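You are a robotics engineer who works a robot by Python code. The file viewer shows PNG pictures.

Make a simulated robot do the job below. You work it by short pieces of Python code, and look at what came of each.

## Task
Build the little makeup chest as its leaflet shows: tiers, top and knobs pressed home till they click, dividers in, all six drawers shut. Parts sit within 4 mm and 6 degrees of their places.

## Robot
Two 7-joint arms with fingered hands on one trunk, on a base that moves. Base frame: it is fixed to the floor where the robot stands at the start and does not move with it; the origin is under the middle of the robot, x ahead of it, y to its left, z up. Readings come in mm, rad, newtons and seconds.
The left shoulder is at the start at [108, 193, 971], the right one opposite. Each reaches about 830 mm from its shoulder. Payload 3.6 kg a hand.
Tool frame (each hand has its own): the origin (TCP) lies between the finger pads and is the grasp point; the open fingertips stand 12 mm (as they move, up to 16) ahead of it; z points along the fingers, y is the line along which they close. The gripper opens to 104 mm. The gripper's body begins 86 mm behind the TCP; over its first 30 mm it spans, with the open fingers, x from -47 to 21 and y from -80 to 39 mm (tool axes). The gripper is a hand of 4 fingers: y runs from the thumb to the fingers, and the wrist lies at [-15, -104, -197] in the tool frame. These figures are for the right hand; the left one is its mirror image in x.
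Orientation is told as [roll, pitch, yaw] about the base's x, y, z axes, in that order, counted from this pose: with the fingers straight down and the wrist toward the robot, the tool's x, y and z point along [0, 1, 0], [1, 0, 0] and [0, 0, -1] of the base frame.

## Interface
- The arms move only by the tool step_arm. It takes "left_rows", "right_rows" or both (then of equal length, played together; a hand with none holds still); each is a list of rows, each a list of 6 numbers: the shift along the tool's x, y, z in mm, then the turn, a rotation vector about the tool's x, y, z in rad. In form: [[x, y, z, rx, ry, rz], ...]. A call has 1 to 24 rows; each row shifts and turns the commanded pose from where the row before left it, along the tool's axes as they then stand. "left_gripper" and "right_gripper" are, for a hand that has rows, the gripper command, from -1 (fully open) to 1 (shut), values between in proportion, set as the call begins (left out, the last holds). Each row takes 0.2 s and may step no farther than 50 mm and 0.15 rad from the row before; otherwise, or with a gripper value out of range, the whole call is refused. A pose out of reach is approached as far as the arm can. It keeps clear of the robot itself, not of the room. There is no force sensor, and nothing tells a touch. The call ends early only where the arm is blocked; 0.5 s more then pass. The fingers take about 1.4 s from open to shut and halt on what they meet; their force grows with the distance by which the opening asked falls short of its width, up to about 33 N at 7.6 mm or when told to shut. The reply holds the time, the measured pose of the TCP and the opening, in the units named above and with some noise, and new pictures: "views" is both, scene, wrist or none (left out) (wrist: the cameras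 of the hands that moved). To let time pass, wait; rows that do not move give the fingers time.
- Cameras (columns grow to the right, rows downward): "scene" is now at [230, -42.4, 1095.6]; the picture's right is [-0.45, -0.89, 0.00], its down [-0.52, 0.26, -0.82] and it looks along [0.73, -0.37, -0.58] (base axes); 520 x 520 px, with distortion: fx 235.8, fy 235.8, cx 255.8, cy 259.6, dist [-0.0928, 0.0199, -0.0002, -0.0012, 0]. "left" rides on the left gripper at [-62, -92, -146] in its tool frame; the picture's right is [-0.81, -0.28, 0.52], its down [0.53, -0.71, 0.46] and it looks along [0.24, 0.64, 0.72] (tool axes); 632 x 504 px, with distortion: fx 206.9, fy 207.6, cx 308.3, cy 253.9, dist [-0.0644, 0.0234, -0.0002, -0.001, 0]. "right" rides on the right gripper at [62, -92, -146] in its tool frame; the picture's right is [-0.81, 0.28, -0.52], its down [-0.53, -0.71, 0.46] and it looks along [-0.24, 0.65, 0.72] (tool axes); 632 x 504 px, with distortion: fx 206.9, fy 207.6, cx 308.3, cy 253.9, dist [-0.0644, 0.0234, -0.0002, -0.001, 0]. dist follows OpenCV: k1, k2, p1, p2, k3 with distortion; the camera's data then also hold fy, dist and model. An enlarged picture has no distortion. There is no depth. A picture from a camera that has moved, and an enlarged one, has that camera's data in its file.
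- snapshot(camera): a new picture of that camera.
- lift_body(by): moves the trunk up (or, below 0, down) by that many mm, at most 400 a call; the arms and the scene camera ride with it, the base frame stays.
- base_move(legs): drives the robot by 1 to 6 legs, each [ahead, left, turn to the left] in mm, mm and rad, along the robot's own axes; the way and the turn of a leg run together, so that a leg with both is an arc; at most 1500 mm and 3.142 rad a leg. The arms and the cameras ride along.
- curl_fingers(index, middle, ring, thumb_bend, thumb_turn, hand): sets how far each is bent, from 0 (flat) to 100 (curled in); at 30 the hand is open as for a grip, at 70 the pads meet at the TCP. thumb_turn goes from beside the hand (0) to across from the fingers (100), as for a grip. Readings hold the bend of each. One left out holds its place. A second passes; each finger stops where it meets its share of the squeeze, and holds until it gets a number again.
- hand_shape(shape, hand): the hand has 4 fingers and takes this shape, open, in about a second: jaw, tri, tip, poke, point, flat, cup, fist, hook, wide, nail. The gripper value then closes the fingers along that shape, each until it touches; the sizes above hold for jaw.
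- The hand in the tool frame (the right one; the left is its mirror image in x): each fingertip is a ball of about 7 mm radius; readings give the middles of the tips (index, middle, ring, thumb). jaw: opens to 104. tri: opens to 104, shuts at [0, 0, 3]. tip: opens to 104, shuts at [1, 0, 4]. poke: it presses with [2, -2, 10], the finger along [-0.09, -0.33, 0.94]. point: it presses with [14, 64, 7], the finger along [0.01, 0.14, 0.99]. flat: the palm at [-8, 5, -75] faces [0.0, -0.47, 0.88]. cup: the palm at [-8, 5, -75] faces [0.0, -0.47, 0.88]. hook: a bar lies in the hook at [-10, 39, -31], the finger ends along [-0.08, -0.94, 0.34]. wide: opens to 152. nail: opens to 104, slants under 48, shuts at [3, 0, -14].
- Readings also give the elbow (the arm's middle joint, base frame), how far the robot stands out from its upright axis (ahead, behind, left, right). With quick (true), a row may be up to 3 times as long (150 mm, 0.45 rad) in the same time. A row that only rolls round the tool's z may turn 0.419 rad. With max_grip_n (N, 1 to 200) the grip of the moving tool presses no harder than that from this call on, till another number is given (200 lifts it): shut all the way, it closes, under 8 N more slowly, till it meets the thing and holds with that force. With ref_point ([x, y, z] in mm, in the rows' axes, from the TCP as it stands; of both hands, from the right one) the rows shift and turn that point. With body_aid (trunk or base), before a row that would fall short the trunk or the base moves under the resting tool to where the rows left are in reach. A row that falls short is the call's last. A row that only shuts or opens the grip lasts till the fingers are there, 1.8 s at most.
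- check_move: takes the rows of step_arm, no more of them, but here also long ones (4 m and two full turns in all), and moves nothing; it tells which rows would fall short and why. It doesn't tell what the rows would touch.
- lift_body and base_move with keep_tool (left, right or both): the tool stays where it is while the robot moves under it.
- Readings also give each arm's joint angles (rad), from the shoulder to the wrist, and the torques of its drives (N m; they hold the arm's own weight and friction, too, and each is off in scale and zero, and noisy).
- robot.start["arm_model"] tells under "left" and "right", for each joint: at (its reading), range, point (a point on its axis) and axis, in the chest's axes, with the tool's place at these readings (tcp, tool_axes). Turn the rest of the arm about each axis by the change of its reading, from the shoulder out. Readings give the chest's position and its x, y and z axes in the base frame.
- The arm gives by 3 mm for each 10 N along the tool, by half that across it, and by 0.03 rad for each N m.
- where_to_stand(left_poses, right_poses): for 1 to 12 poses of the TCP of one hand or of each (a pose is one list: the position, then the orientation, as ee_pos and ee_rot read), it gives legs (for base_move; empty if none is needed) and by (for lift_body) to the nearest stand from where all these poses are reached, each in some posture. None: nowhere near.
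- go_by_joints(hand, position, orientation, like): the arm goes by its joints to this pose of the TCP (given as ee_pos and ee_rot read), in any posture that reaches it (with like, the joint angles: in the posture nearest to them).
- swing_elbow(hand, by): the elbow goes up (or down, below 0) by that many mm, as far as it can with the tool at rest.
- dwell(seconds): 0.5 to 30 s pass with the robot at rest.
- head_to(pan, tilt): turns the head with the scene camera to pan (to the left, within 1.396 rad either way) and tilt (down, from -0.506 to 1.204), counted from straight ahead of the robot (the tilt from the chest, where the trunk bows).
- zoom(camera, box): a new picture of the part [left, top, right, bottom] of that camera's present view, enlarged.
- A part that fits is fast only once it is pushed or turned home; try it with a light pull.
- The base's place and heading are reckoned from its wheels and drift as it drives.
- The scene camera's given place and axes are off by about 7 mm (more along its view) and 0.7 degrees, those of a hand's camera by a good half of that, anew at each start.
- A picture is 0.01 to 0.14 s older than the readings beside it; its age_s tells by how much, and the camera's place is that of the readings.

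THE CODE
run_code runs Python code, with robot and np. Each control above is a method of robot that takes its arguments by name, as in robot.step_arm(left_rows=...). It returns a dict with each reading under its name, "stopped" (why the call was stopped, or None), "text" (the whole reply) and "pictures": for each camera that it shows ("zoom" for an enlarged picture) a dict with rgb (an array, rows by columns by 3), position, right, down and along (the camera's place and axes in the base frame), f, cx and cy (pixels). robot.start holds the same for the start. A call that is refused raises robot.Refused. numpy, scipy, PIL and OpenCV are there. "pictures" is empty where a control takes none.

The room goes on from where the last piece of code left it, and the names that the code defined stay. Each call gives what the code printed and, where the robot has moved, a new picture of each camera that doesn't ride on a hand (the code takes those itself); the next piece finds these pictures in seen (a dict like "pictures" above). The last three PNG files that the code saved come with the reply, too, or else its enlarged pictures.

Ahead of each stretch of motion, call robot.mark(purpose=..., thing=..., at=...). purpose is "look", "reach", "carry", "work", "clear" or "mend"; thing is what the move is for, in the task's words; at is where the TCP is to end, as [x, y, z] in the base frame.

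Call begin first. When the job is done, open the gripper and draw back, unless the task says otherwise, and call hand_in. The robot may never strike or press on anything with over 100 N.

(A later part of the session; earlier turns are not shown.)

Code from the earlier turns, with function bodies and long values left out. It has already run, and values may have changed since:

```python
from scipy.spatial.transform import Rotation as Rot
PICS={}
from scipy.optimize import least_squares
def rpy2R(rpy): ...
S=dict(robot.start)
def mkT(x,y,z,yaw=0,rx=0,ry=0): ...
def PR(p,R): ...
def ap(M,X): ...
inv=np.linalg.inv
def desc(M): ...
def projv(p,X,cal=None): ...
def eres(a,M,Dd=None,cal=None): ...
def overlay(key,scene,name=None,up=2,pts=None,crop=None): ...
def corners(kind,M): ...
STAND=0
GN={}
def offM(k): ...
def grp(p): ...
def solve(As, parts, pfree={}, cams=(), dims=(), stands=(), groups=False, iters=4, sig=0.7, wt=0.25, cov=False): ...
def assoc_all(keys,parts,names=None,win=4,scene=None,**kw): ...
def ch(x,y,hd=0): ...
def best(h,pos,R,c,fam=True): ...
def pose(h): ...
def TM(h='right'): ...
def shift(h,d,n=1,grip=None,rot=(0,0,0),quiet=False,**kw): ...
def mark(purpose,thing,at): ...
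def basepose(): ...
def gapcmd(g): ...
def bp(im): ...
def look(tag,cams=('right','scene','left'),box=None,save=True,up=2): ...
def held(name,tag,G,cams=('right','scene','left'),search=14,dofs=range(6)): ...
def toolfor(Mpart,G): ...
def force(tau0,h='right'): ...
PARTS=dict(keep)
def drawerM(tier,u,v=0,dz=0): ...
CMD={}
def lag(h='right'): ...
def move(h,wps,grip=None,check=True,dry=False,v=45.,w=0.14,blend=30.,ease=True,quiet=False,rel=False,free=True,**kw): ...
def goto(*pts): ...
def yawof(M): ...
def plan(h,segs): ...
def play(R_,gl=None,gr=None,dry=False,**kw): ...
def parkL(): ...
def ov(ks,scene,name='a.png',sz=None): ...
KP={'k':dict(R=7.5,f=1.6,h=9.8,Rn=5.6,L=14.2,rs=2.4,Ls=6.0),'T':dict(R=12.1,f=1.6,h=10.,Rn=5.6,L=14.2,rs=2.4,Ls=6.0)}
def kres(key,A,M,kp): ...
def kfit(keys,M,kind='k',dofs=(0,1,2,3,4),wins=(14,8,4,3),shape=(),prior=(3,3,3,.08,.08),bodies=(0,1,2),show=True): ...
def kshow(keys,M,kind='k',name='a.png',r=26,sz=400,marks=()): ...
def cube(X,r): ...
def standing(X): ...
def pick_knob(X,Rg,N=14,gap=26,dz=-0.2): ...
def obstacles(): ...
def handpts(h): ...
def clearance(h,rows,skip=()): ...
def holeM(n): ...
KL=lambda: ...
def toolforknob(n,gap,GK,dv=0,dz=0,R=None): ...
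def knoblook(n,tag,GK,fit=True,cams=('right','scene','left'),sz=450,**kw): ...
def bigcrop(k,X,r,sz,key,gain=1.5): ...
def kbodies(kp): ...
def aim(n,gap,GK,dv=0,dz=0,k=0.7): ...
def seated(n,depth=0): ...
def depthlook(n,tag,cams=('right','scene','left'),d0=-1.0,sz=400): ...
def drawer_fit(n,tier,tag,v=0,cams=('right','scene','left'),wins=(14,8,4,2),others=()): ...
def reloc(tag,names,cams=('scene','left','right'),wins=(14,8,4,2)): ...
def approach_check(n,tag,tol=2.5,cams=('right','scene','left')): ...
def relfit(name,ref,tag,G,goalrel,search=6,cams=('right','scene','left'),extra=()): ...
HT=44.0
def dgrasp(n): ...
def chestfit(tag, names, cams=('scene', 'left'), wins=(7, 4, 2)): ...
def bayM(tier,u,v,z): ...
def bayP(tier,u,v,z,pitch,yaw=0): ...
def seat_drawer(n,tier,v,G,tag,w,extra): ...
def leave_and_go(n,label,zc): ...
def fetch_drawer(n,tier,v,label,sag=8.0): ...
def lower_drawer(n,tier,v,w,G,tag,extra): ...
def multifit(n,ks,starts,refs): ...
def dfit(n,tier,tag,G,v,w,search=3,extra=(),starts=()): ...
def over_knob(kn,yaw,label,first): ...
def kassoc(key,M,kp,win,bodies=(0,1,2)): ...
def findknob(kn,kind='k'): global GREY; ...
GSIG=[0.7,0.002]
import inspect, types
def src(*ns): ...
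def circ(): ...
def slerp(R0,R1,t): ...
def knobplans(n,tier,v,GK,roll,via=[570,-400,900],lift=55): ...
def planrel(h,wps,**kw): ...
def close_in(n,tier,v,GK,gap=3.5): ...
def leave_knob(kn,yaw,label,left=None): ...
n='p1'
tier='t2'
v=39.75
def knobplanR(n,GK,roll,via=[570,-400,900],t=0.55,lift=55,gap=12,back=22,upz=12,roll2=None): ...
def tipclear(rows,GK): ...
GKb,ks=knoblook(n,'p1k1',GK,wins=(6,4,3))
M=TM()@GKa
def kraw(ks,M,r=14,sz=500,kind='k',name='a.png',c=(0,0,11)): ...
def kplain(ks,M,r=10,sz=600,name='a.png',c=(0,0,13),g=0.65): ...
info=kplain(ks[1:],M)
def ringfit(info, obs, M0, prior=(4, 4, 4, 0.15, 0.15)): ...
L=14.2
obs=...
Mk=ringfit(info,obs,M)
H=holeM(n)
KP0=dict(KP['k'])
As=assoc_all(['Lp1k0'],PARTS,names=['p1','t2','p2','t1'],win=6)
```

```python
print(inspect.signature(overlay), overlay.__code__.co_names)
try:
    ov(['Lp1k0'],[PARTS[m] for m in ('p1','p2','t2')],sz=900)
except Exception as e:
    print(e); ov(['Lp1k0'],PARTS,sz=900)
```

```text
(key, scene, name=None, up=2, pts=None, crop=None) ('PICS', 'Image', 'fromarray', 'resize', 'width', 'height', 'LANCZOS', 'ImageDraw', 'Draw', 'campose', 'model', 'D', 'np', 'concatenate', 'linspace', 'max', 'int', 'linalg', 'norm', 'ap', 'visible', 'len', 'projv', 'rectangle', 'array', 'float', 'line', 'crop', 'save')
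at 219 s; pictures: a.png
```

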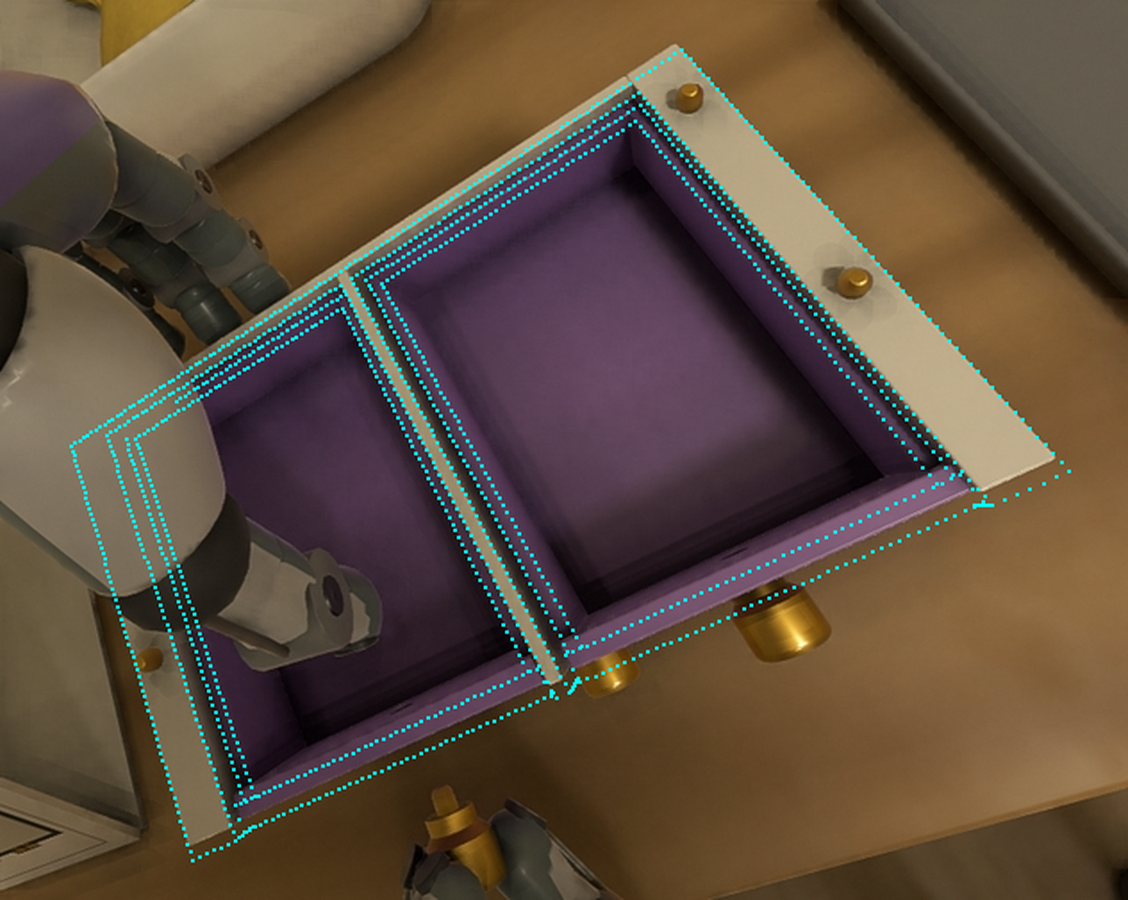

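```python
def regroup(ks,names,rng=(-0.016,-0.008,0,0.008,0.016)):
    old=list(GSIG); GSIG[1]=0.008
    for k in ks:
        g=grp(PICS[k]); res=[]
        for a in rng:
            for b in rng:
                GN[g]=np.array([0,0,0,a,b,0.]); As=assoc_all([k],PARTS,names=names,win=3.5)
                if not As: continue
                try: solve(As,PARTS,{},groups=True,iters=2,sig=1.0)
                except Exception as e: continue
                As=assoc_all([k],PARTS,names=names,win=2); e=np.concatenate([eres(x,PARTS[x['part']][1]) for x in As]) if As else np.zeros(0)
                res.append((np.exp(-e**2/0.8).sum(),GN[g].copy()))
        res.sort(key=lambda r:-r[0]); GN[g]=res[0][1]; print(k,'score',[int(r[0]) for r in res[::4]],'corr',GN[g][:3],GN[g][3:]*1000)
    GSIG[:]=old
import time; t0=time.time()
regroup(['Lp1k0'],['p1','p2','t2']); print(time.time()-t0)
ov(['Lp1k0'],[PARTS[m] for m in ('p1','p2','t2')],sz=600,name='b.png')
KP['k'].update(R=7.45,Rn=5.3,rs=2.3,Ls=5.0,c2=1.0)
Mk=ringfit(info,obs,M); H=holeM(n)
print('tip',ap(inv(H)@Mk,[0,0,L+5.4]),'collar',ap(inv(H)@Mk,[0,0,L]),'axis',np.degrees((inv(H)@Mk)[1:3,2]),desc(inv(TM())@Mk))
kraw(ks,Mk)
```

```text
Lp1k0 score [440, 346, 318, 232, 195, 181, 147] corr [0.36 1.02 0.52] [-5.52  3.66  0.94]
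4.582110166549683
[-2.1 -5.   0.5  0.1  2.1 -1.7  3.2  3.6 -0.2  0.9 -0.9 -0.2 -0.8 -0.5 -0.3  0.6  0.   0.5 -0.5  0.7 -0.2]
tip [-11.09  -1.09   0.18] collar [-16.45  -1.16   0.79] axis [ 0.68 -6.47] p=[-5.32  3.69  0.32] rpy(deg)=[  2.22  -6.35 124.42]
at 219 s; pictures: b.png, a.png
```

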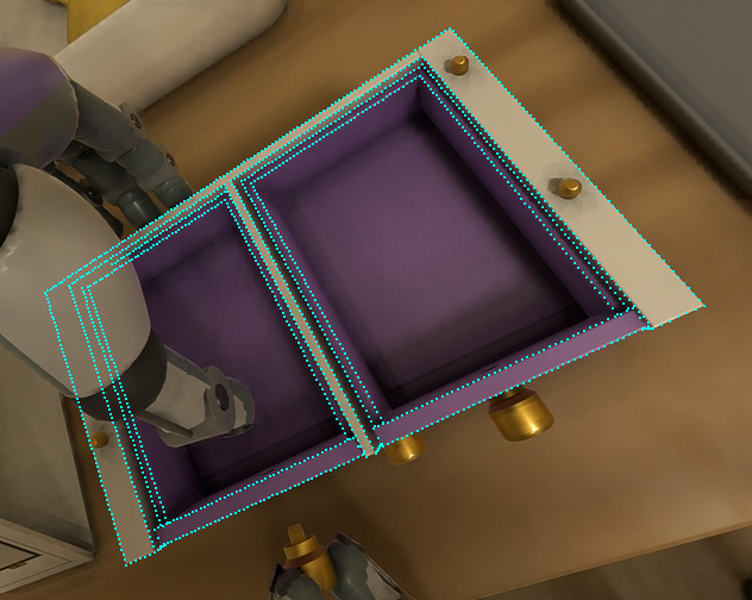

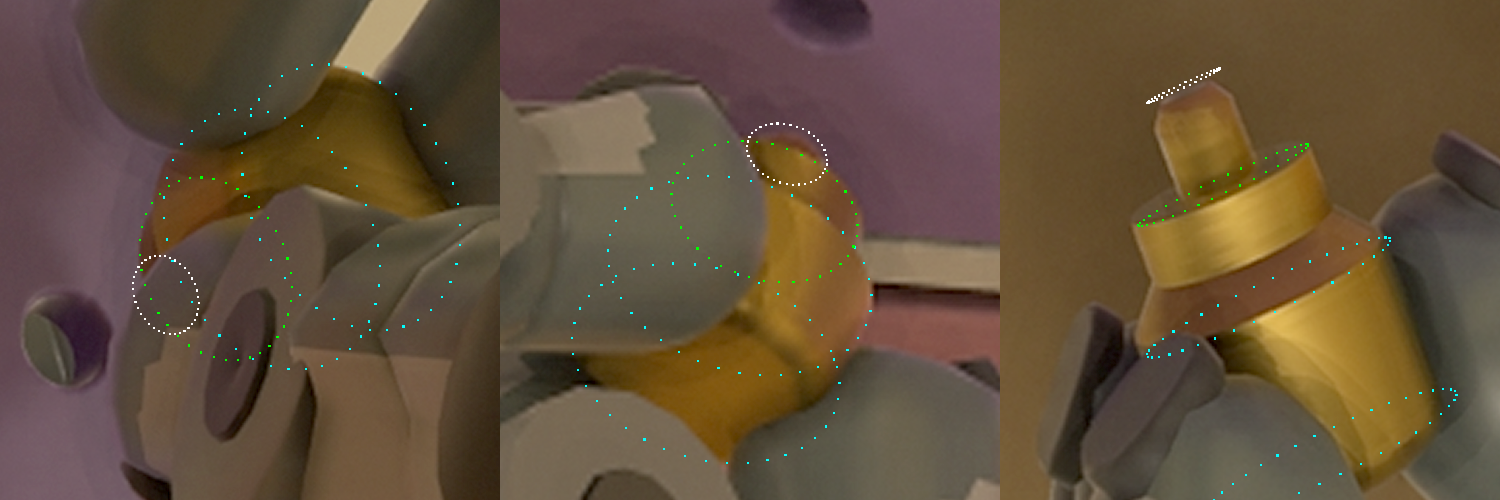

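```python
KP['k'].update(Ls=4.6)
GK=inv(TM())@Mk
def drawer_fit2(n,tier,tag,v,others):
    Cn=np.vstack([corners(*PARTS[n]),corners(*PARTS[tier])]); ks=look(tag,('right','scene','left'),box=np.vstack([Cn+[0,0,8],Cn-[0,0,8]]),save=False)
    regroup([k for k in ks if k[0]!='S'],[n,tier]+list(others),rng=(-0.012,-0.004,0.004,0.012)); old=list(GSIG); GSIG[1]=0.004
    for win in (4,3,2):
        As=assoc_all(ks,PARTS,names=[n,tier]+list(others),win=win)
        o=solve(As,PARTS,{**{m:[0,1,5] for m in others},n:[0,1,5],tier:[0,1,5]},groups=True,iters=2,sig=max(.7,win/3))
    GSIG[:]=old
    print(n,'rel',desc(inv(drawerM(tier,0,v))@PARTS[n][1]),'med %.2f inl %.2f n %d'%(o['med'],o['inl'],o['n']),'|',tier,desc(PARTS[tier][1])); return ks
close_in(n,tier,v,GK)
ks=drawer_fit2(n,tier,'p1k2',v,('t1','p2'))
GK1=GK.copy(); GK,ks=knoblook(n,'p1k3',GK,wins=(8,4,3),prior=(2,2,2,.04,.04))
```

```text
left t 220.5 p [ 634.42 -104.93  887.7 ] rpy [-0.11 14.61 -4.16] gap 73.3 lag [-0.46 -0.7   0.59] q [ 2.   0.6 -1.3  1.6  1.2 -1.5  0.9] elb [ 397.  143. 1056.] 
right t 220.5 p [546.19 -88.49 860.  ] rpy [-95.57 -39.82  89.12] gap 7.4 lag [-0.82  0.25 -1.37] q [ 1.4  0.2 -1.9  1.7 -1.3 -1.4  0.9] elb [ 363. -431.  881.] 
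Rp1k2 score [260, 184, 130, 85] corr [ 0.58 -0.01  0.12] [-1.38  7.04 -1.12]
Lp1k2 score [443, 325, 279, 241] corr [-0.83  0.17 -0.15] [-1.47  1.61  0.4 ]
p1 rel p=[-1.42 -0.18  0.  ] rpy(deg)=[ 0.    0.   -0.05] med 0.24 inl 0.95 n 1863 | t2 p=[ 616.32 -135.1   843.95] rpy(deg)=[ 0.    0.   -4.25]
knob fit [('Rp1k3', 29, 0, 1.74), ('Sp1k3', 59, 8, 0.77), ('Lp1k3', 84, 36, 0.61)] dx [0.19 0.66 0.21] [ 0.4 -2.2]
tip in hole frame [-5.06  0.52 -1.19] axis yaw,pitch [ 0.02 -4.68] | GK p [-6.09  3.59  0.6 ] axis [ 0.12 -0.1   0.99]
at 221 s; pictures: scene, a.png
```

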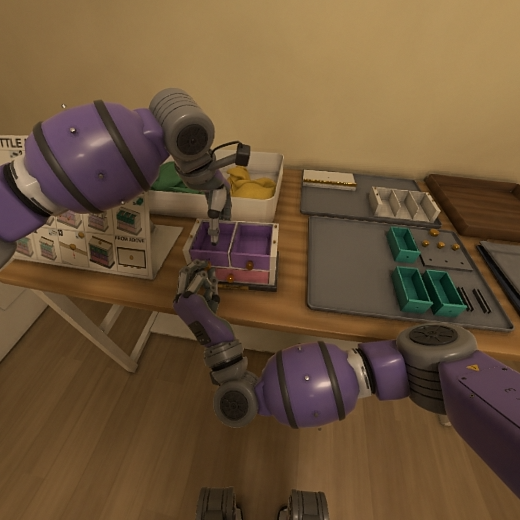

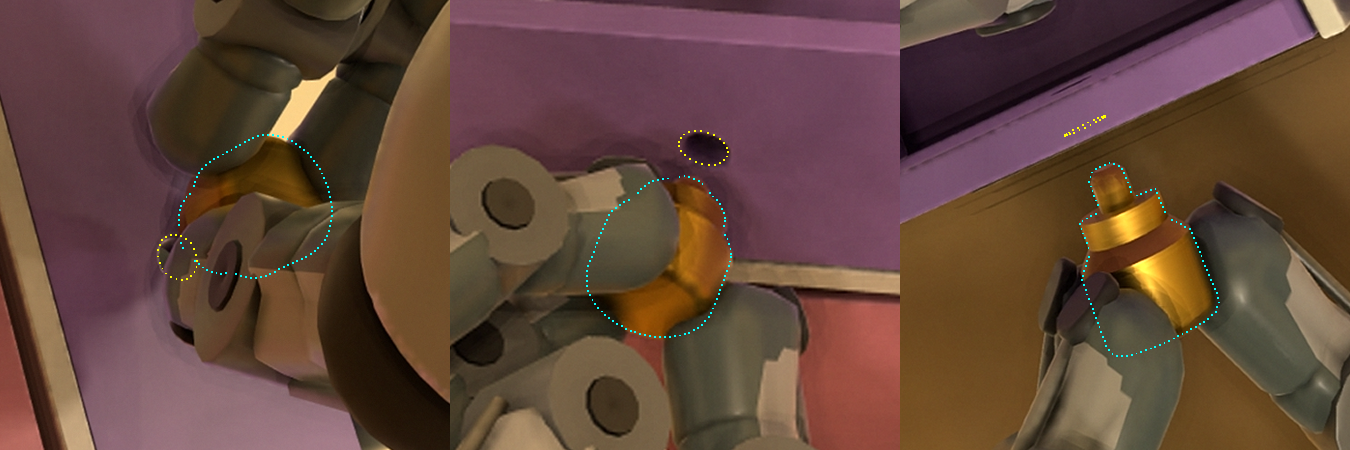

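```python
tau0=np.array(S['right_joint torques'])
move('right',[aim(n,2.0,GK,dz=0.3,k=0.6),aim(n,-3,GK,dz=0.3,k=0.6)],v=3,w=0.03,rel=True,blend=0.3,free=False)
ks=drawer_fit2(n,tier,'p1k4',v,('t1','p2'))
GK2,ks=knoblook(n,'p1k5',GK,wins=(8,4,3),prior=(2,2,2,.04,.04)); print(force(tau0))
```

```text
right t 222.0 p [551.58 -89.05 860.3 ] rpy [-99.87 -39.42  91.92] gap 7.2 lag [-3.72  0.84 -1.68] q [ 1.4  0.2 -1.9  1.7 -1.4 -1.4  0.9] elb [ 364. -430.  881.] 
Rp1k4 score [261, 182, 158, 144] corr [0.37 0.42 0.67] [-2.8   4.32 -0.9 ]
Lp1k4 score [447, 346, 305, 255] corr [-0.5   0.05 -0.21] [ 0.43  0.49 -0.45]
p1 rel p=[-1.22 -0.06  0.  ] rpy(deg)=[ 0.    0.   -0.14] med 0.24 inl 0.94 n 1846 | t2 p=[ 616.03 -135.11  843.95] rpy(deg)=[ 0.    0.   -4.23]
knob fit [('Rp1k5', 35, 0, 0.99), ('Sp1k5', 63, 14, 0.53), ('Lp1k5', 46, 12, 0.32)] dx [-0.06  0.26  0.31] [-1.6  1.7]
tip in hole frame [ 0.43 -0.29  0.7 ] axis yaw,pitch [-0.9   0.69] | GK p [-6.03  3.33  0.88] axis [ 0.08 -0.09  0.99]
[ 4.28 -0.28  0.4 ]
at 222 s; pictures: scene, a.png
```

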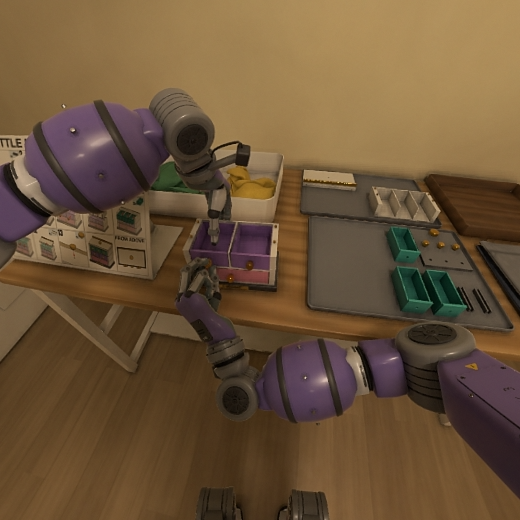

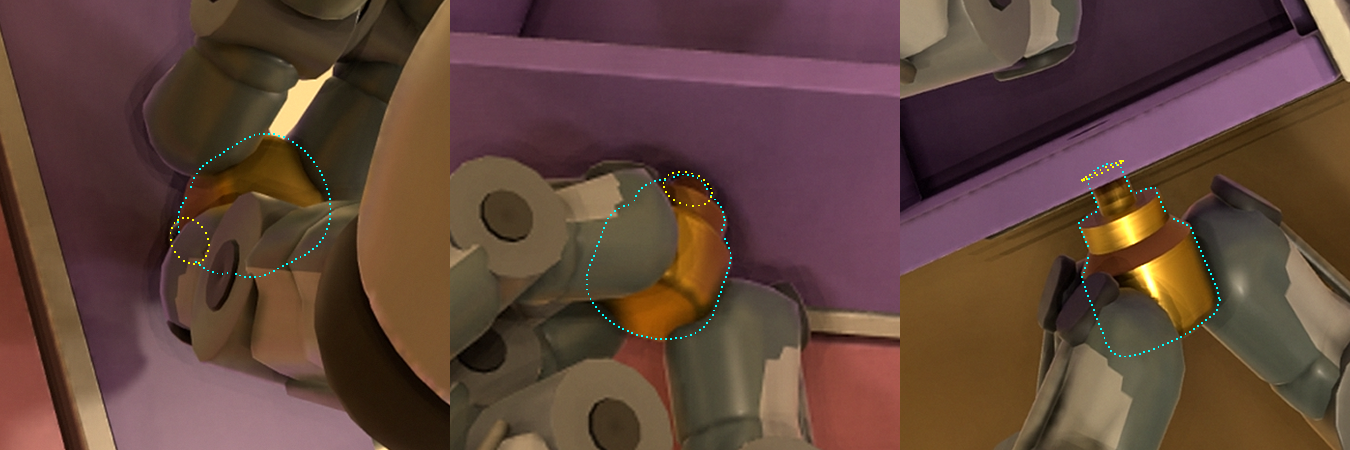

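```python
u=holeM(n)[:3,0]
shift('right',np.array([0,0.2,-1.4]),n=2)
ks=drawer_fit2(n,tier,'p1k6',v,('t1','p2'))
GK2,ks=knoblook(n,'p1k7',GK2,wins=(8,4,3),prior=(2,2,2,.04,.04)); print(force(tau0))
```

```text
right t 222.9 p [554.18 -89.78 859.7 ] rpy [-99.87 -39.42  91.81] gap 7.0 lag [-1.12 -0.09 -0.88] q [ 1.5  0.2 -1.9  1.7 -1.4 -1.4  1. ] elb [ 364. -430.  881.] 
Rp1k6 score [256, 171, 158, 128] corr [0.32 0.08 0.07] [-6.2   4.98 -0.96]
Lp1k6 score [447, 342, 295, 223] corr [-0.59 -0.04 -0.23] [-0.23  1.93  0.17]
p1 rel p=[-1.33 -0.17  0.  ] rpy(deg)=[ 0.    0.   -0.08] med 0.25 inl 0.95 n 1829 | t2 p=[ 616.13 -134.85  843.95] rpy(deg)=[ 0.    0.   -4.22]
knob fit [('Rp1k7', 32, 0, 2.08), ('Sp1k7', 45, 3, 1.11), ('Lp1k7', 43, 0, 0.55)] dx [-0.27 -0.28 -0.18] [ 2.9 -1.6]
tip in hole frame [ 2.92 -0.16 -0.82] axis yaw,pitch [ 1.3  -1.67] | GK p [-5.95  3.25  0.7 ] axis [ 0.14 -0.08  0.99]
[ 1.24 -1.2  -0.83]
at 223 s; pictures: scene, a.png
```

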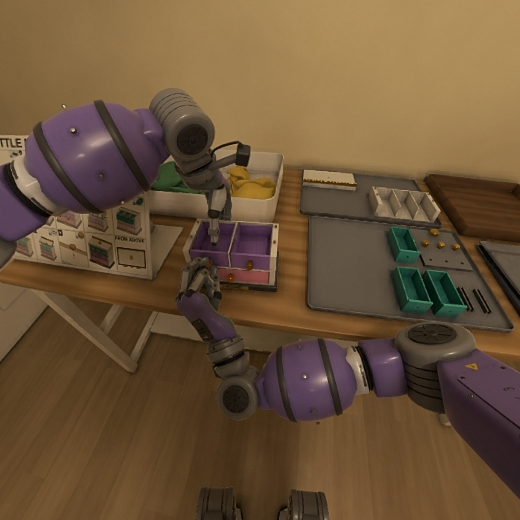

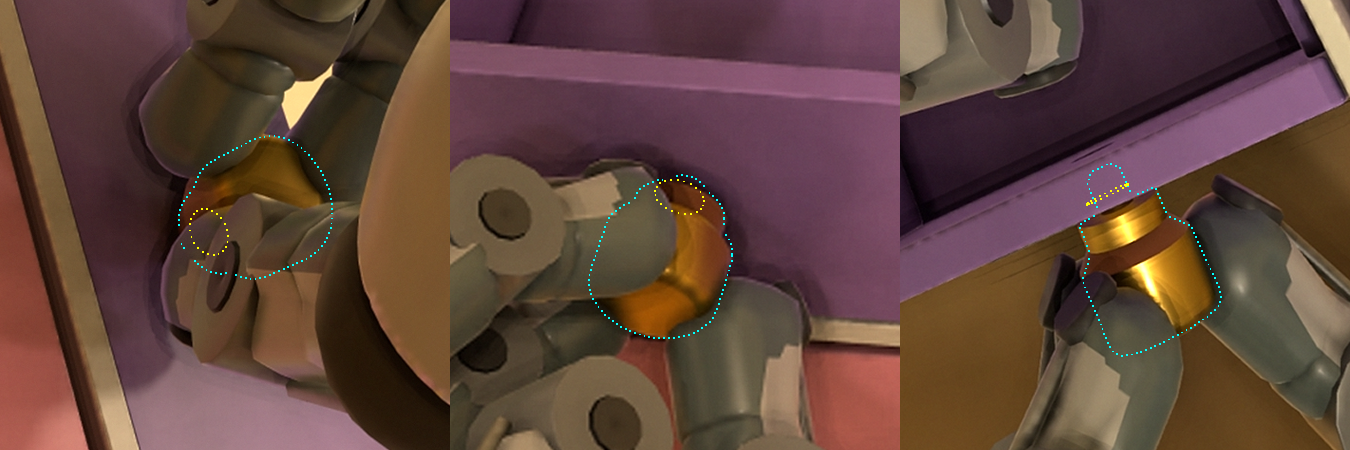

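```python
def press_knob(n,tier,v,GK,others,tag,push=9):
    u=holeM(n)[:3,0]
    shift('right',u*push,n=4); F=force(tau0); print('force',F, lag(), S['right_fingertips'])
    ks=drawer_fit2(n,tier,tag+'a',v,others); GK2,ks=knoblook(n,tag+'b',GK,wins=(8,4,3),prior=(2,2,2,.04,.04),sz=350)
    return GK2,F,ap(inv(holeM(n))@TM()@GK2,[0,0,KL()])[0]
def pull_knob(n,tier,v,GK,others,tag):
    u=holeM(n)[:3,0]; d=-lag()@u+4.5; p0=pose('right')[0]
    shift('right',-u*d,n=3); mv=(pose('right')[0]-p0)@u; print('moved',mv,force(tau0))
    Cn=np.vstack([corners(*PARTS[n]),corners(*PARTS[tier])]); ks=look(tag+'a',('right','scene','left'),box=np.vstack([Cn+[0,0,8],Cn-[0,0,8]]),save=False)
    regroup([k for k in ks if k[0]!='S'],[tier]+list(others),rng=(-0.012,-0.004,0.004,0.012)); M0=PARTS[n][1].copy(); sc=[]
    for du in np.arange(-7,1.1,0.5):
        PARTS[n]=(PARTS[n][0],M0@mkT(du,0,0)); As=assoc_all(ks,PARTS,names=[n],win=2.5); e=np.concatenate([eres(x,PARTS[n][1]) for x in As]); sc.append((int(np.exp(-e**2/1.5).sum()),du))
    du=max(sc)[1]; print('drawer followed by',du,[s[0] for s in sc]); PARTS[n]=(PARTS[n][0],M0@mkT(du,0,0))
    knoblook(n,tag+'b',GK,wins=(8,4,3),prior=(2,2,2,.04,.04),sz=350); return du,M0
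GK2,F,depth=press_knob(n,tier,v,GK2,('t1','p2'),'p1k8')
import shutil; shutil.copy('a.png','b.png')
if depth>4 and F@u>9: du,M0=pull_knob(n,tier,v,GK2,('t1','p2'),'p1k9')
```

```text
right t 224.2 p [557.37 -90.31 861.3 ] rpy [-99.98 -39.42  91.98] gap 7.3 lag [-6.9   0.06  0.77] q [ 1.5  0.2 -1.9  1.6 -1.4 -1.4  1. ] elb [ 364. -430.  881.] 
force [12.19  1.17 -2.45] [-6.9   0.06  0.77] [[9.2, 7.2, 3.7], [-8.6, 12.2, 2.1], [-25.3, -5.9, -65.1], [-1.6, -8.8, 1.7]]
Rp1k8a score [255, 202, 162, 142] corr [ 0.16 -0.   -0.23] [-3.35  1.37  1.3 ]
Lp1k8a score [444, 327, 281, 243] corr [-0.53  0.19 -0.27] [-0.97  0.24 -0.86]
p1 rel p=[-1.26 -0.04  0.  ] rpy(deg)=[ 0.    0.   -0.14] med 0.23 inl 0.95 n 1807 | t2 p=[ 616.23 -135.13  843.95] rpy(deg)=[ 0.    0.   -4.26]
knob fit [('Rp1k8b', 41, 0, 0.88), ('Sp1k8b', 16, 0, 1.16), ('Lp1k8b', 8, 0, 2.79)] dx [ 0.05 -0.63  0.37] [-0.9 -0.2]
tip in hole frame [6.27 0.05 0.69] axis yaw,pitch [ 0.61 -1.55] | GK p [-5.36  3.67  1.03] axis [ 0.13 -0.09  0.99]
right t 225.3 p [552.37 -90.46 860.9 ] rpy [-99.69 -39.42  91.75] gap 7.2 lag [-0.55 -0.99  0.29] q [ 1.5  0.2 -1.9  1.7 -1.4 -1.4  0.9] elb [ 367. -431.  883.] 
moved -4.975830863216373 [-0.36 -1.24 -0.9 ]
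Rp1k9a score [215, 176, 149, 134] corr [-0.17  0.24  0.44] [-1.64 -2.8   0.9 ]
Lp1k9a score [372, 234, 188, 161] corr [ 0.48 -0.46 -0.99] [ 0.62  9.59 -0.26]
drawer followed by -4.5 [105, 108, 100, 106, 131, 191, 170, 133, 125, 134, 131, 120, 99, 121, 133, 135, 105]
knob fit [('Rp1k9b', 43, 0, 1.69), ('Sp1k9b', 45, 0, 1.2), ('Lp1k9b', 22, 0, 1.29)] dx [-1.39 -0.55  0.19] [0.7 4.3]
tip in hole frame [ 5.94  0.1  -0.33] axis yaw,pitch [2.35 2.19] | GK p [-3.94  2.49  0.93] axis [ 0.1  -0.03  0.99]
at 225 s; pictures: scene, b.png, a.png
```

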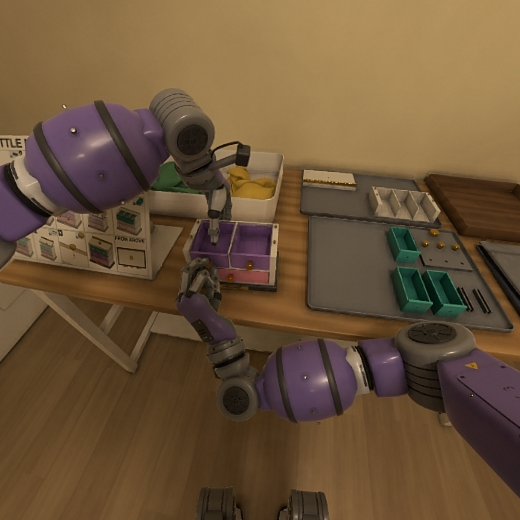

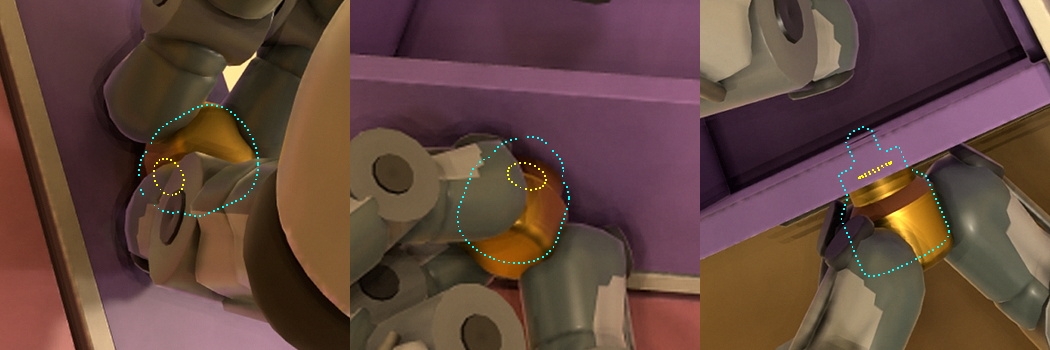

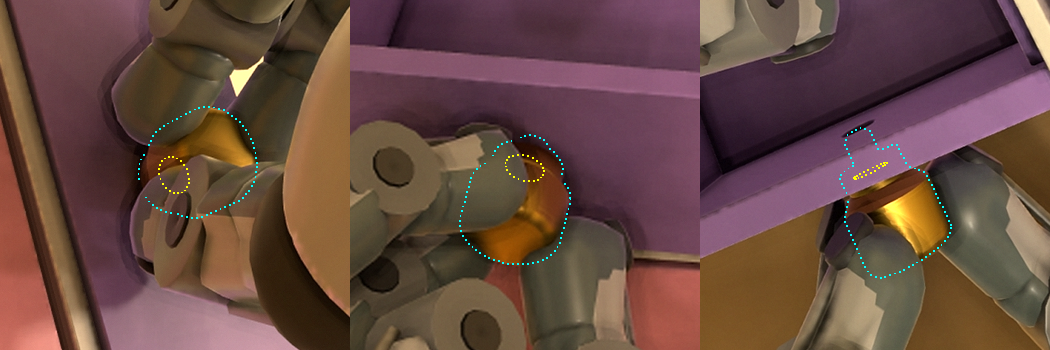

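```python
def shut_knob(n,tier,v,du,M0,others,tag):
    u=M0[:3,0]; shift('right',u*(-du+2.6),n=2); PARTS[n]=(PARTS[n][0],M0)
    ks=drawer_fit2(n,tier,tag,v,others); print(force(tau0),lag())
shut_knob(n,tier,v,du,M0,('t1','p2'),'p1k10')
M3=PARTS['t3'][1]; g3=ap(M3,[5.5,0,31]); print(desc(M3),g3, basepose())
print({k:S[k] for k in S if 'stand' in k or 'out' in k or 'reach' in k})
for sgn in (1,-1):
    R3=rpy2R([0,0,yawof(M3)+sgn*np.pi/2])
    for st in ((200,-350,0),(230,-400,0),(260,-400,0),(290,-400,0),(260,-480,0),(230,-330,-0.2),(200,-300,-0.3),(260,-300,-0.2)):
        b=best('right',g3,R3,ch(*st)); b2=best('right',g3+[-20,0,120],R3,ch(*st))
        print(sgn,st,None if not b else (round(b[0],2),b[1].round(1).tolist()),None if not b2 else round(b2[0],2))
```

```text
right t 226.0 p [557.17 -90.61 860.1 ] rpy [-99.75 -39.48  91.98] gap 7.2 lag [-2.83 -0.59 -0.49] q [ 1.5  0.2 -1.9  1.7 -1.4 -1.4  1. ] elb [ 367. -431.  883.] 
Rp1k10 score [253, 179, 164, 145] corr [0.23 0.25 0.53] [-2.66  2.15 -1.58]
Lp1k10 score [397, 308, 225, 194] corr [-0.21  0.45 -0.34] [-2.07  7.17  0.56]
p1 rel p=[-2.58  0.42  0.  ] rpy(deg)=[0.   0.   0.32] med 0.27 inl 0.91 n 1832 | t2 p=[ 616.33 -135.07  843.95] rpy(deg)=[ 0.    0.   -4.21]
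[ 5.93 -0.7  -2.83] [-2.83 -0.59 -0.49]
p=[ 874.04 -618.7   785.94] rpy(deg)=[ 0.    0.   -7.57] [ 879.5  -619.43  816.94] [  51.61 -207.02    0.  ]
{'stands out': [661.0, 281.0, 417.0, 291.0], "left joints allow a turn about the tool's z of": [1.745, -1.92], "right joints allow a turn about the tool's z of": [1.92, -2.793]}
Traceback (most recent call last):
  File "code155", line 11, in <module>
    print(sgn,st,None if not b else (round(b[0],2),b[1].round(1).tolist()),None if not b2 else round(b2[0],2))
                                                   ^^^^^^^^^^
AttributeError: 'NoneType' object has no attribute 'round'
at 226 s; pictures: scene, 1283_zoom.png, 1285_zoom.png, 1287_zoom.png
```

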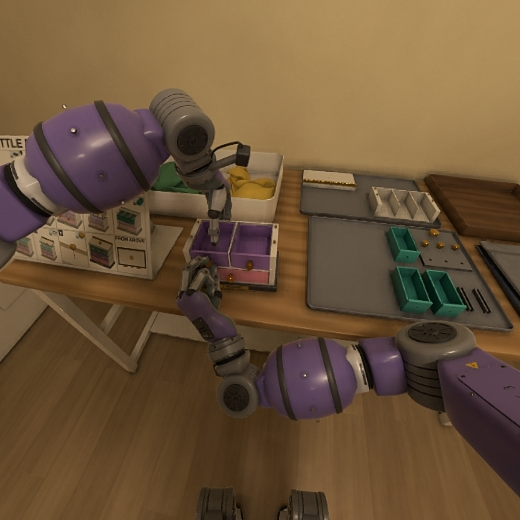

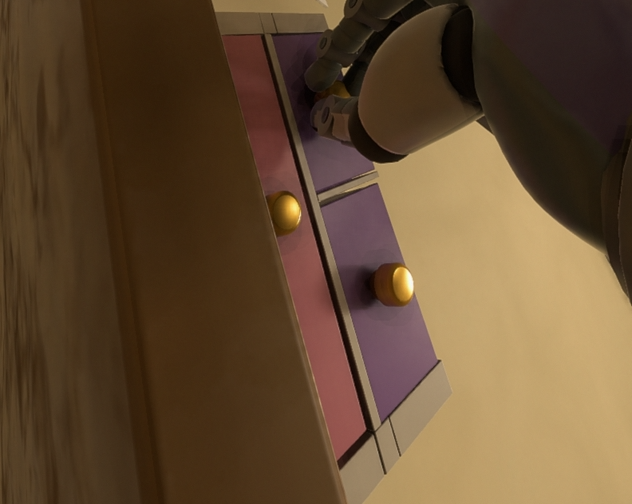

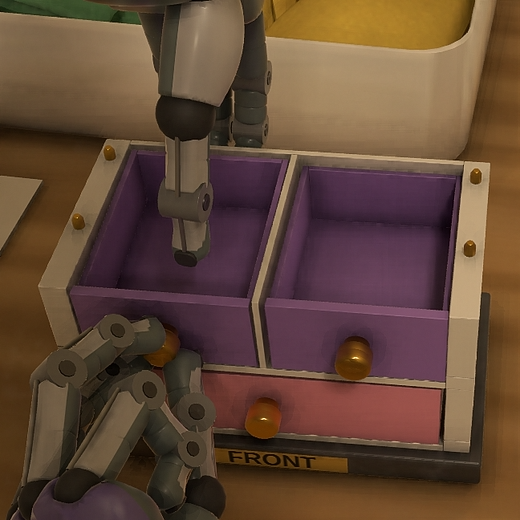

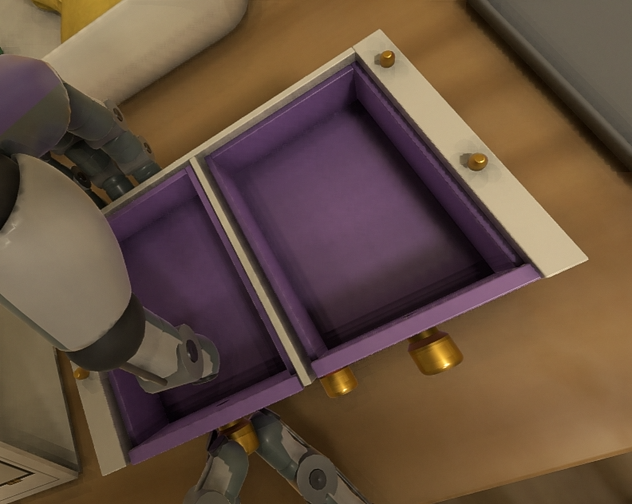

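```python
ks=['Rp1k10','Sp1k10','Lp1k10']
Msave=PARTS[n][1].copy()
for win in (4,3,2):
    As=assoc_all(ks,PARTS,names=['p1','t2','p2','t1'],win=win); o=solve(As,PARTS,{'p1':list(range(6))},groups=True,iters=2)
Mr=inv(drawerM(tier,0,v))@PARTS[n][1]; print(desc(Mr),o['med'],o['inl'], ap(Mr,[[48,0,0],[-48,0,0]]))
ov(ks[1:],[PARTS[m] for m in ('p1','t2')],sz=650)
```

```text
p=[-1.24 -0.22  1.97] rpy(deg)=[-0.14 -2.3  -0.21] 0.24134986486031806 0.9462943071965628 [[ 46.72  -0.39   3.9 ]
 [-49.2   -0.05   0.04]]
at 226 s; pictures: a.png
```

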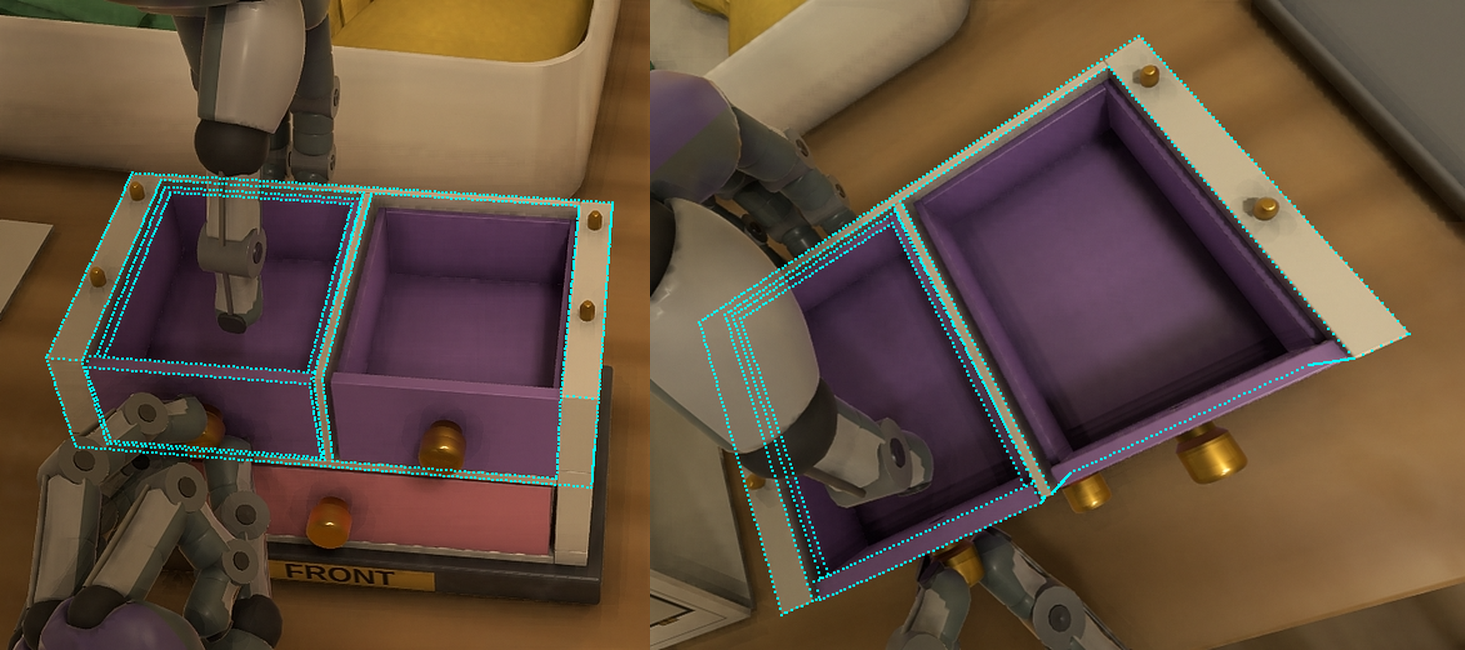

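```python
p,R=pose('right'); u=holeM('p2')[:3,0]; mark('clear','knob',p-u*28)
shift('right',-u*2.0,n=1,grip=gapcmd(26),max_grip_n=200,quiet=True); shift('right',[0,0,0],n=1,quiet=True); print(S['right_finger_gap'])
PARTS[n]=(PARTS[n][0],drawerM(tier,-1.4,v))
ks=drawer_fit2(n,tier,'p1k11',v,('t1','p2'))
ov(ks[2:],[PARTS[m] for m in ('p1','t2')],sz=450)
for sgn in (1,-1):
    R3=rpy2R([0,0,yawof(M3)+sgn*np.pi/2])
    for st in ((200,-350,0),(230,-400,0),(260,-400,0),(290,-400,0),(260,-480,0),(230,-330,-0.2),(200,-300,-0.3),(260,-300,-0.2)):
        b=best('right',g3,R3,ch(*st)); b2=best('right',g3+[-20,0,120],R3,ch(*st))
        print(sgn,st,None if b[1] is None else (round(float(b[0]),2),b[1].round(1).tolist()),None if b2[1] is None else round(float(b2[0]),2))
```

```text
29.5
Rp1k11 score [226, 156, 136, 102] corr [ 0.41 -0.12  0.78] [ 2.28  2.44 -2.13]
Lp1k11 score [459, 316, 239, 205] corr [-0.05  0.39 -0.52] [-2.73  4.55 -0.81]
p1 rel p=[-1.29 -0.11  0.  ] rpy(deg)=[ 0.    0.   -0.15] med 0.24 inl 0.94 n 1805 | t2 p=[ 616.48 -135.33  843.95] rpy(deg)=[ 0.    0.   -4.19]
1 (200, -350, 0) None None
1 (230, -400, 0) (0.62, [2.0, 0.5, -1.6, 0.7, 2.2, -1.3, -1.5]) 0.61
1 (260, -400, 0) (0.75, [2.0, 0.7, -1.5, 1.0, 2.1, -1.3, -1.3]) 0.64
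1 (290, -400, 0) (0.8, [1.9, 0.8, -1.5, 1.2, 2.1, -1.2, -1.2]) 0.68
1 (260, -480, 0) (0.82, [1.9, 0.6, -1.4, 1.1, 2.0, -1.2, -1.1]) 0.75
1 (230, -330, -0.2) None None
1 (200, -300, -0.3) None None
1 (260, -300, -0.2) None 0.35
-1 (200, -350, 0) (0.35, [2.1, 0.1, -2.1, 0.4, 1.5, -1.6, 2.0]) 0.28
-1 (230, -400, 0) (0.38, [2.2, 0.2, -2.2, 0.8, 1.6, -1.6, 2.3]) 0.27
-1 (260, -400, 0) (0.36, [2.3, 0.3, -2.2, 1.1, 1.6, -1.6, 2.4]) 0.27
-1 (290, -400, 0) (0.35, [2.3, 0.4, -2.2, 1.3, 1.6, -1.7, 2.6]) 0.27
-1 (260, -480, 0) (0.34, [2.3, 0.1, -2.2, 0.9, 1.7, -1.7, 2.5]) 0.24
-1 (230, -330, -0.2) None 0.3
-1 (200, -300, -0.3) None None
-1 (260, -300, -0.2) (0.42, [2.2, 0.1, -2.1, 0.8, 1.5, -1.6, 2.1]) 0.33
at 228 s; pictures: scene, a.png
```

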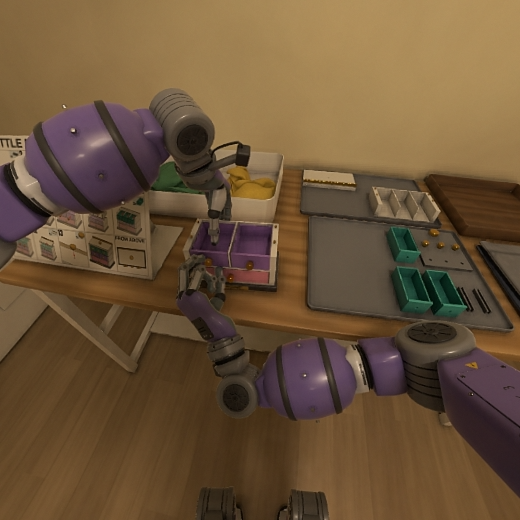

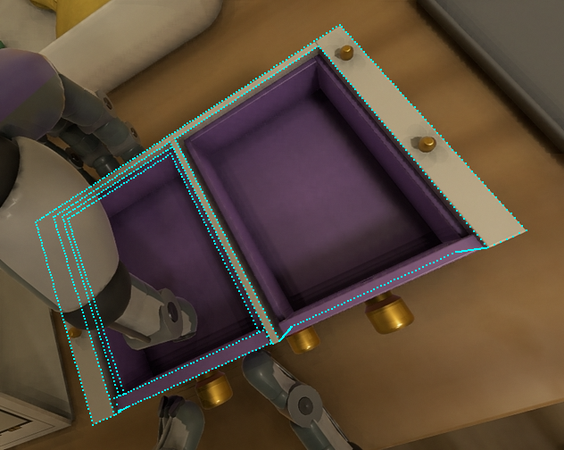

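```python
def cmdw(h): Mc=offM(STAND)@CMD[h]; return Mc[:3,3],Mc[:3,:3]
def left_away():
    pl,Rl=cmdw('left'); u=PARTS['t2'][1][:3,0]
    return [([(pl+u*8+[0,0,5],Rl)],dict(v=10,w=0.1,blend=4,ease=False)),([(pl+u*8+[0,0,70],Rl),([500,-30,1010],rpy2R([0,0.1,-0.2])),parkL()],dict(v=42,w=0.14,blend=25))]
A3=(262,-420,0); b=basepose(); R3=rpy2R([0,0,yawof(M3)+np.pi/2]); pre=g3+[b[0]-A3[0],b[1]-A3[1],85]
p,R=cmdw('right')
rr=plan('right',[([(p-u*18,R)],dict(v=18,w=0.1,blend=5,ease=False)),([(p-u*36+[0,-8,8],R),([575,-290,915],slerp(R,R3,0.5)),(pre,R3)],dict(v=42,w=0.14,blend=22))])
rl=plan('left',left_away()); clearance('right',rr); clearance('left',rl); play({'right':rr,'left':rl},dry=True)
```

```text
right clearance (mm,row,pt) {'table': (27, 0, 6), 't2': (37, 6, 10)}
left clearance (mm,row,pt) {'t2': (22, 0, 10), 'p1': (31, 0, 10), 'p2': (39, 0, 10)}
16 rows every row is in reach
at 228 s; pictures: scene
```

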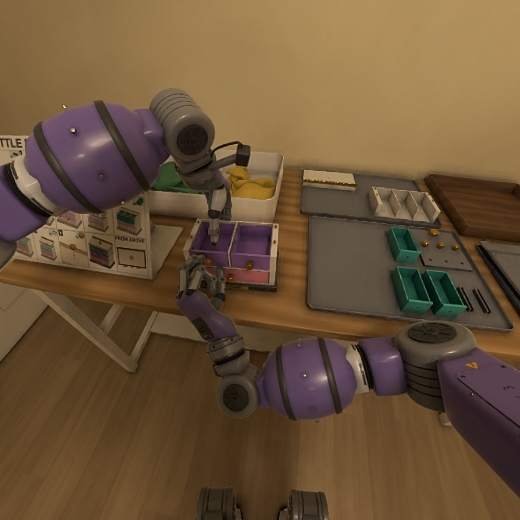

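```python
mark('reach','three-bay tier',g3)
play({'right':rr,'left':rl})
goto(A3)
print(basepose(), STAND)
ks=reloc('A3',[['t3'],['g1','g2','g3'],['top']],cams=('scene','right'))
print(basepose(), pose('right')[0], g3)
ov([k for k in ks if k.endswith('_0')],[PARTS['t3']],sz=450)
```

```text
right t 232.3 p [ 666.82 -406.49  903.2 ] rpy [ 0.   -0.06 82.53] gap 25.1 lag [-1.73  0.66  0.88] q [ 2.   0.7 -1.2  1.1  1.9 -1.4 -1.1] elb [ 387. -576. 1061.] 
left t 232.3 p [ 436.35   77.18 1001.9 ] rpy [  0.06  -0.06 -16.88] gap 71.5 lag [-0.16 -0.07  1.33] q [ 2.   1.7 -1.   2.4  1.6 -1.3  0.5] elb [ 118.  304. 1105.] 
legs [[209.4, -213.76, 0.0]] base [ 260.22 -415.61    0.01] [258.5, -412.6, 0.022] None
[ 260.22 -415.61    0.01] 5
stand 5 [13.6  -2.08] -0.8545121008660223 2684 0.44 0.8 base [ 263.25 -417.18    0.01]
[ 263.25 -417.18    0.01] [ 879.22 -610.95  903.3 ] [ 879.5  -619.43  816.94]
at 235 s; pictures: scene, a.png
```

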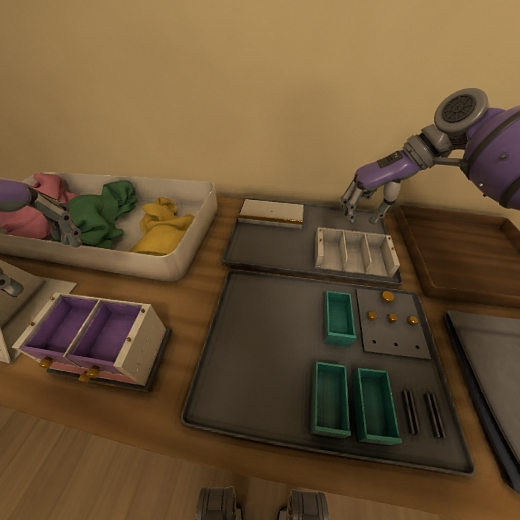

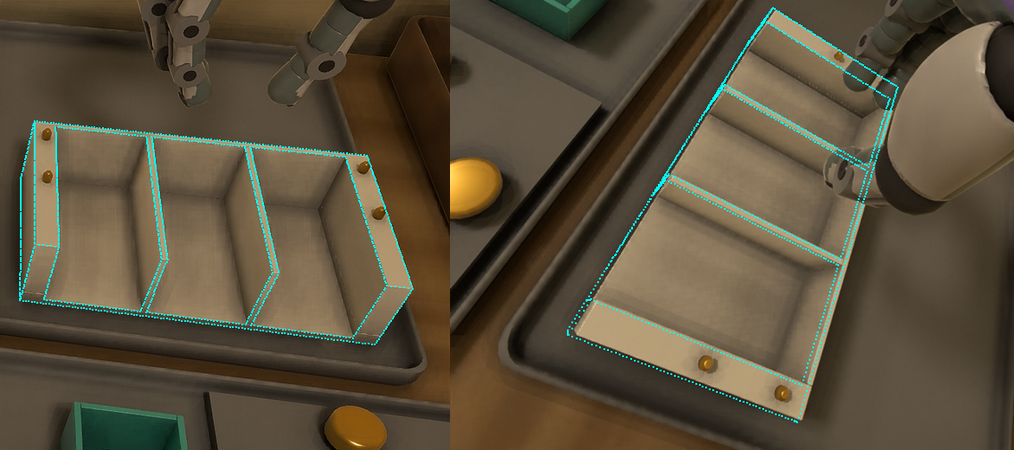

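```python
ok,ks=approach_check('t3','t3a',cams=('right','scene')); print(ok)
M3=PARTS['t3'][1]; g3=ap(M3,[5.5,0,31]); R3=rpy2R([0,0,yawof(M3)+np.pi/2])
move('right',[(g3+[0,0,38],R3)],v=20,grip=gapcmd(70),rel=True)
ok,ks=approach_check('t3','t3b',cams=('right','scene')); print(ok, S['right_fingertips'])
M3=PARTS['t3'][1]; print('tcp in tier',desc(inv(M3)@TM()))
ov(ks,[PARTS['t3']],sz=450)
```

```text
t3 p=[ 875.28 -619.04  785.94] rpy(deg)=[ 0.   0.  -7.4] 1020 0.67 0.62 [('Rt3a', 406, 0.78), ('St3a', 614, 0.45)]
True
right t 236.9 p [ 880.48 -619.77  854.  ] rpy [ 0.06  0.11 82.85] gap 73.4 lag [-0.71  0.91 -0.81] q [ 1.9  0.7 -1.2  1.1  1.9 -1.4 -1.2] elb [ 598. -778. 1038.] 
t3 p=[ 874.52 -619.13  785.94] rpy(deg)=[ 0.    0.   -7.49] 968 0.41 0.86 [('Rt3b', 399, 0.75), ('St3b', 569, 0.27)]
True [[8.3, 41.9, 4.0], [-8.9, 41.9, 4.4], [-25.9, -6.7, -55.8], [-0.5, -43.3, 3.5]]
tcp in tier p=[ 6.    0.14 68.06] rpy(deg)=[-179.89   -0.06 -179.66]
at 237 s; pictures: scene, a.png
```

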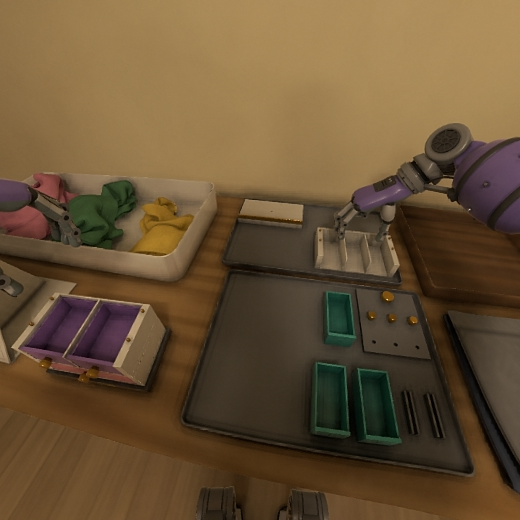

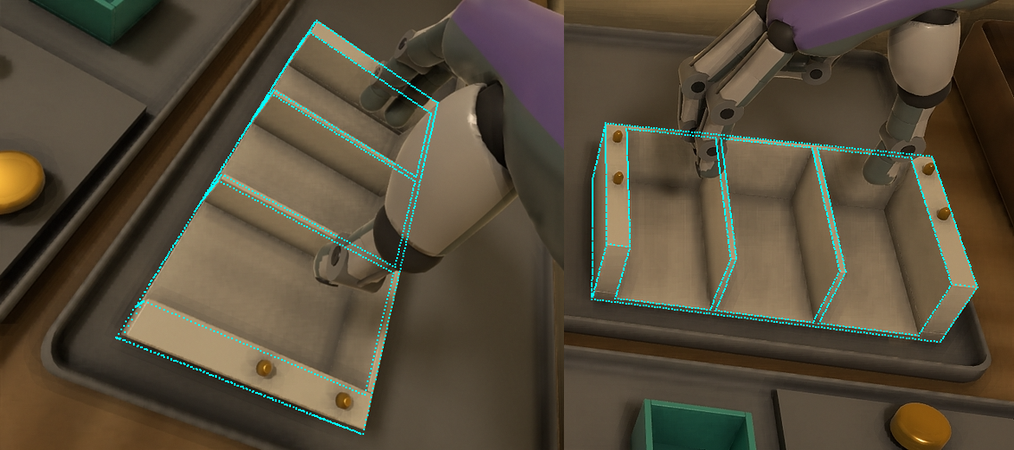

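```python
g3=ap(M3,[5.5,0,31]); R3=rpy2R([0,0,yawof(M3)+np.pi/2])
move('right',[(g3,R3)],v=16,rel=True)
shift('right',[0,0,0],n=1,grip=1,max_grip_n=200); print(S['right_fingertips'])
G=inv(TM())@PARTS['t3'][1]
goal3=PARTS['t2'][1]@mkT(0,0,HT); mark('carry','three-bay tier',toolfor(goal3,G)[0])
p,R=cmdw('right'); move('right',[(p+[0,0,25],R),(p+[-8,6,90],R)],v=26,blend=10)
G,ks=held('t3','t3c',G,cams=('right','scene'),search=6)
ov(ks,[PARTS['t3']],sz=450)
```

```text
right t 238.0 p [ 878.87 -620.75  818.1 ] rpy [-0.06  0.06 82.22] gap 73.4 lag [-1.28 -0.04  0.24] q [ 1.8  0.7 -1.2  1.   1.9 -1.3 -1.2] elb [ 597. -779. 1022.] 
right t 239.7 p [ 878.77 -620.65  818.2 ] rpy [-0.06  0.06 82.22] gap 50.0 lag [-1.38  0.06  0.34] q [ 1.8  0.7 -1.2  1.   1.9 -1.3 -1.2] elb [ 597. -779. 1022.] 
[[8.2, 30.9, 4.6], [-8.9, 30.8, 2.8], [-24.9, -7.2, -56.7], [-0.5, -33.7, 2.9]]
right t 241.4 p [ 872.14 -616.05  908.2 ] rpy [-0.11  0.06 82.34] gap 41.3 lag [-0.01 -0.94  0.24] q [ 2.   0.7 -1.2  1.1  1.9 -1.4 -1.1] elb [ 596. -784. 1060.] 
t3 p=[ 867.66 -616.77  875.67] rpy(deg)=[ 0.02 -0.07 -7.06] 949 0.38 0.84 [('Rt3c', 428, 0.37), ('St3c', 521, 0.39)]
in tool p=[ 4.41 -1.28 32.52] rpy(deg)=[-179.92   -0.04  179.4 ]
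at 241 s; pictures: scene, a.png
```

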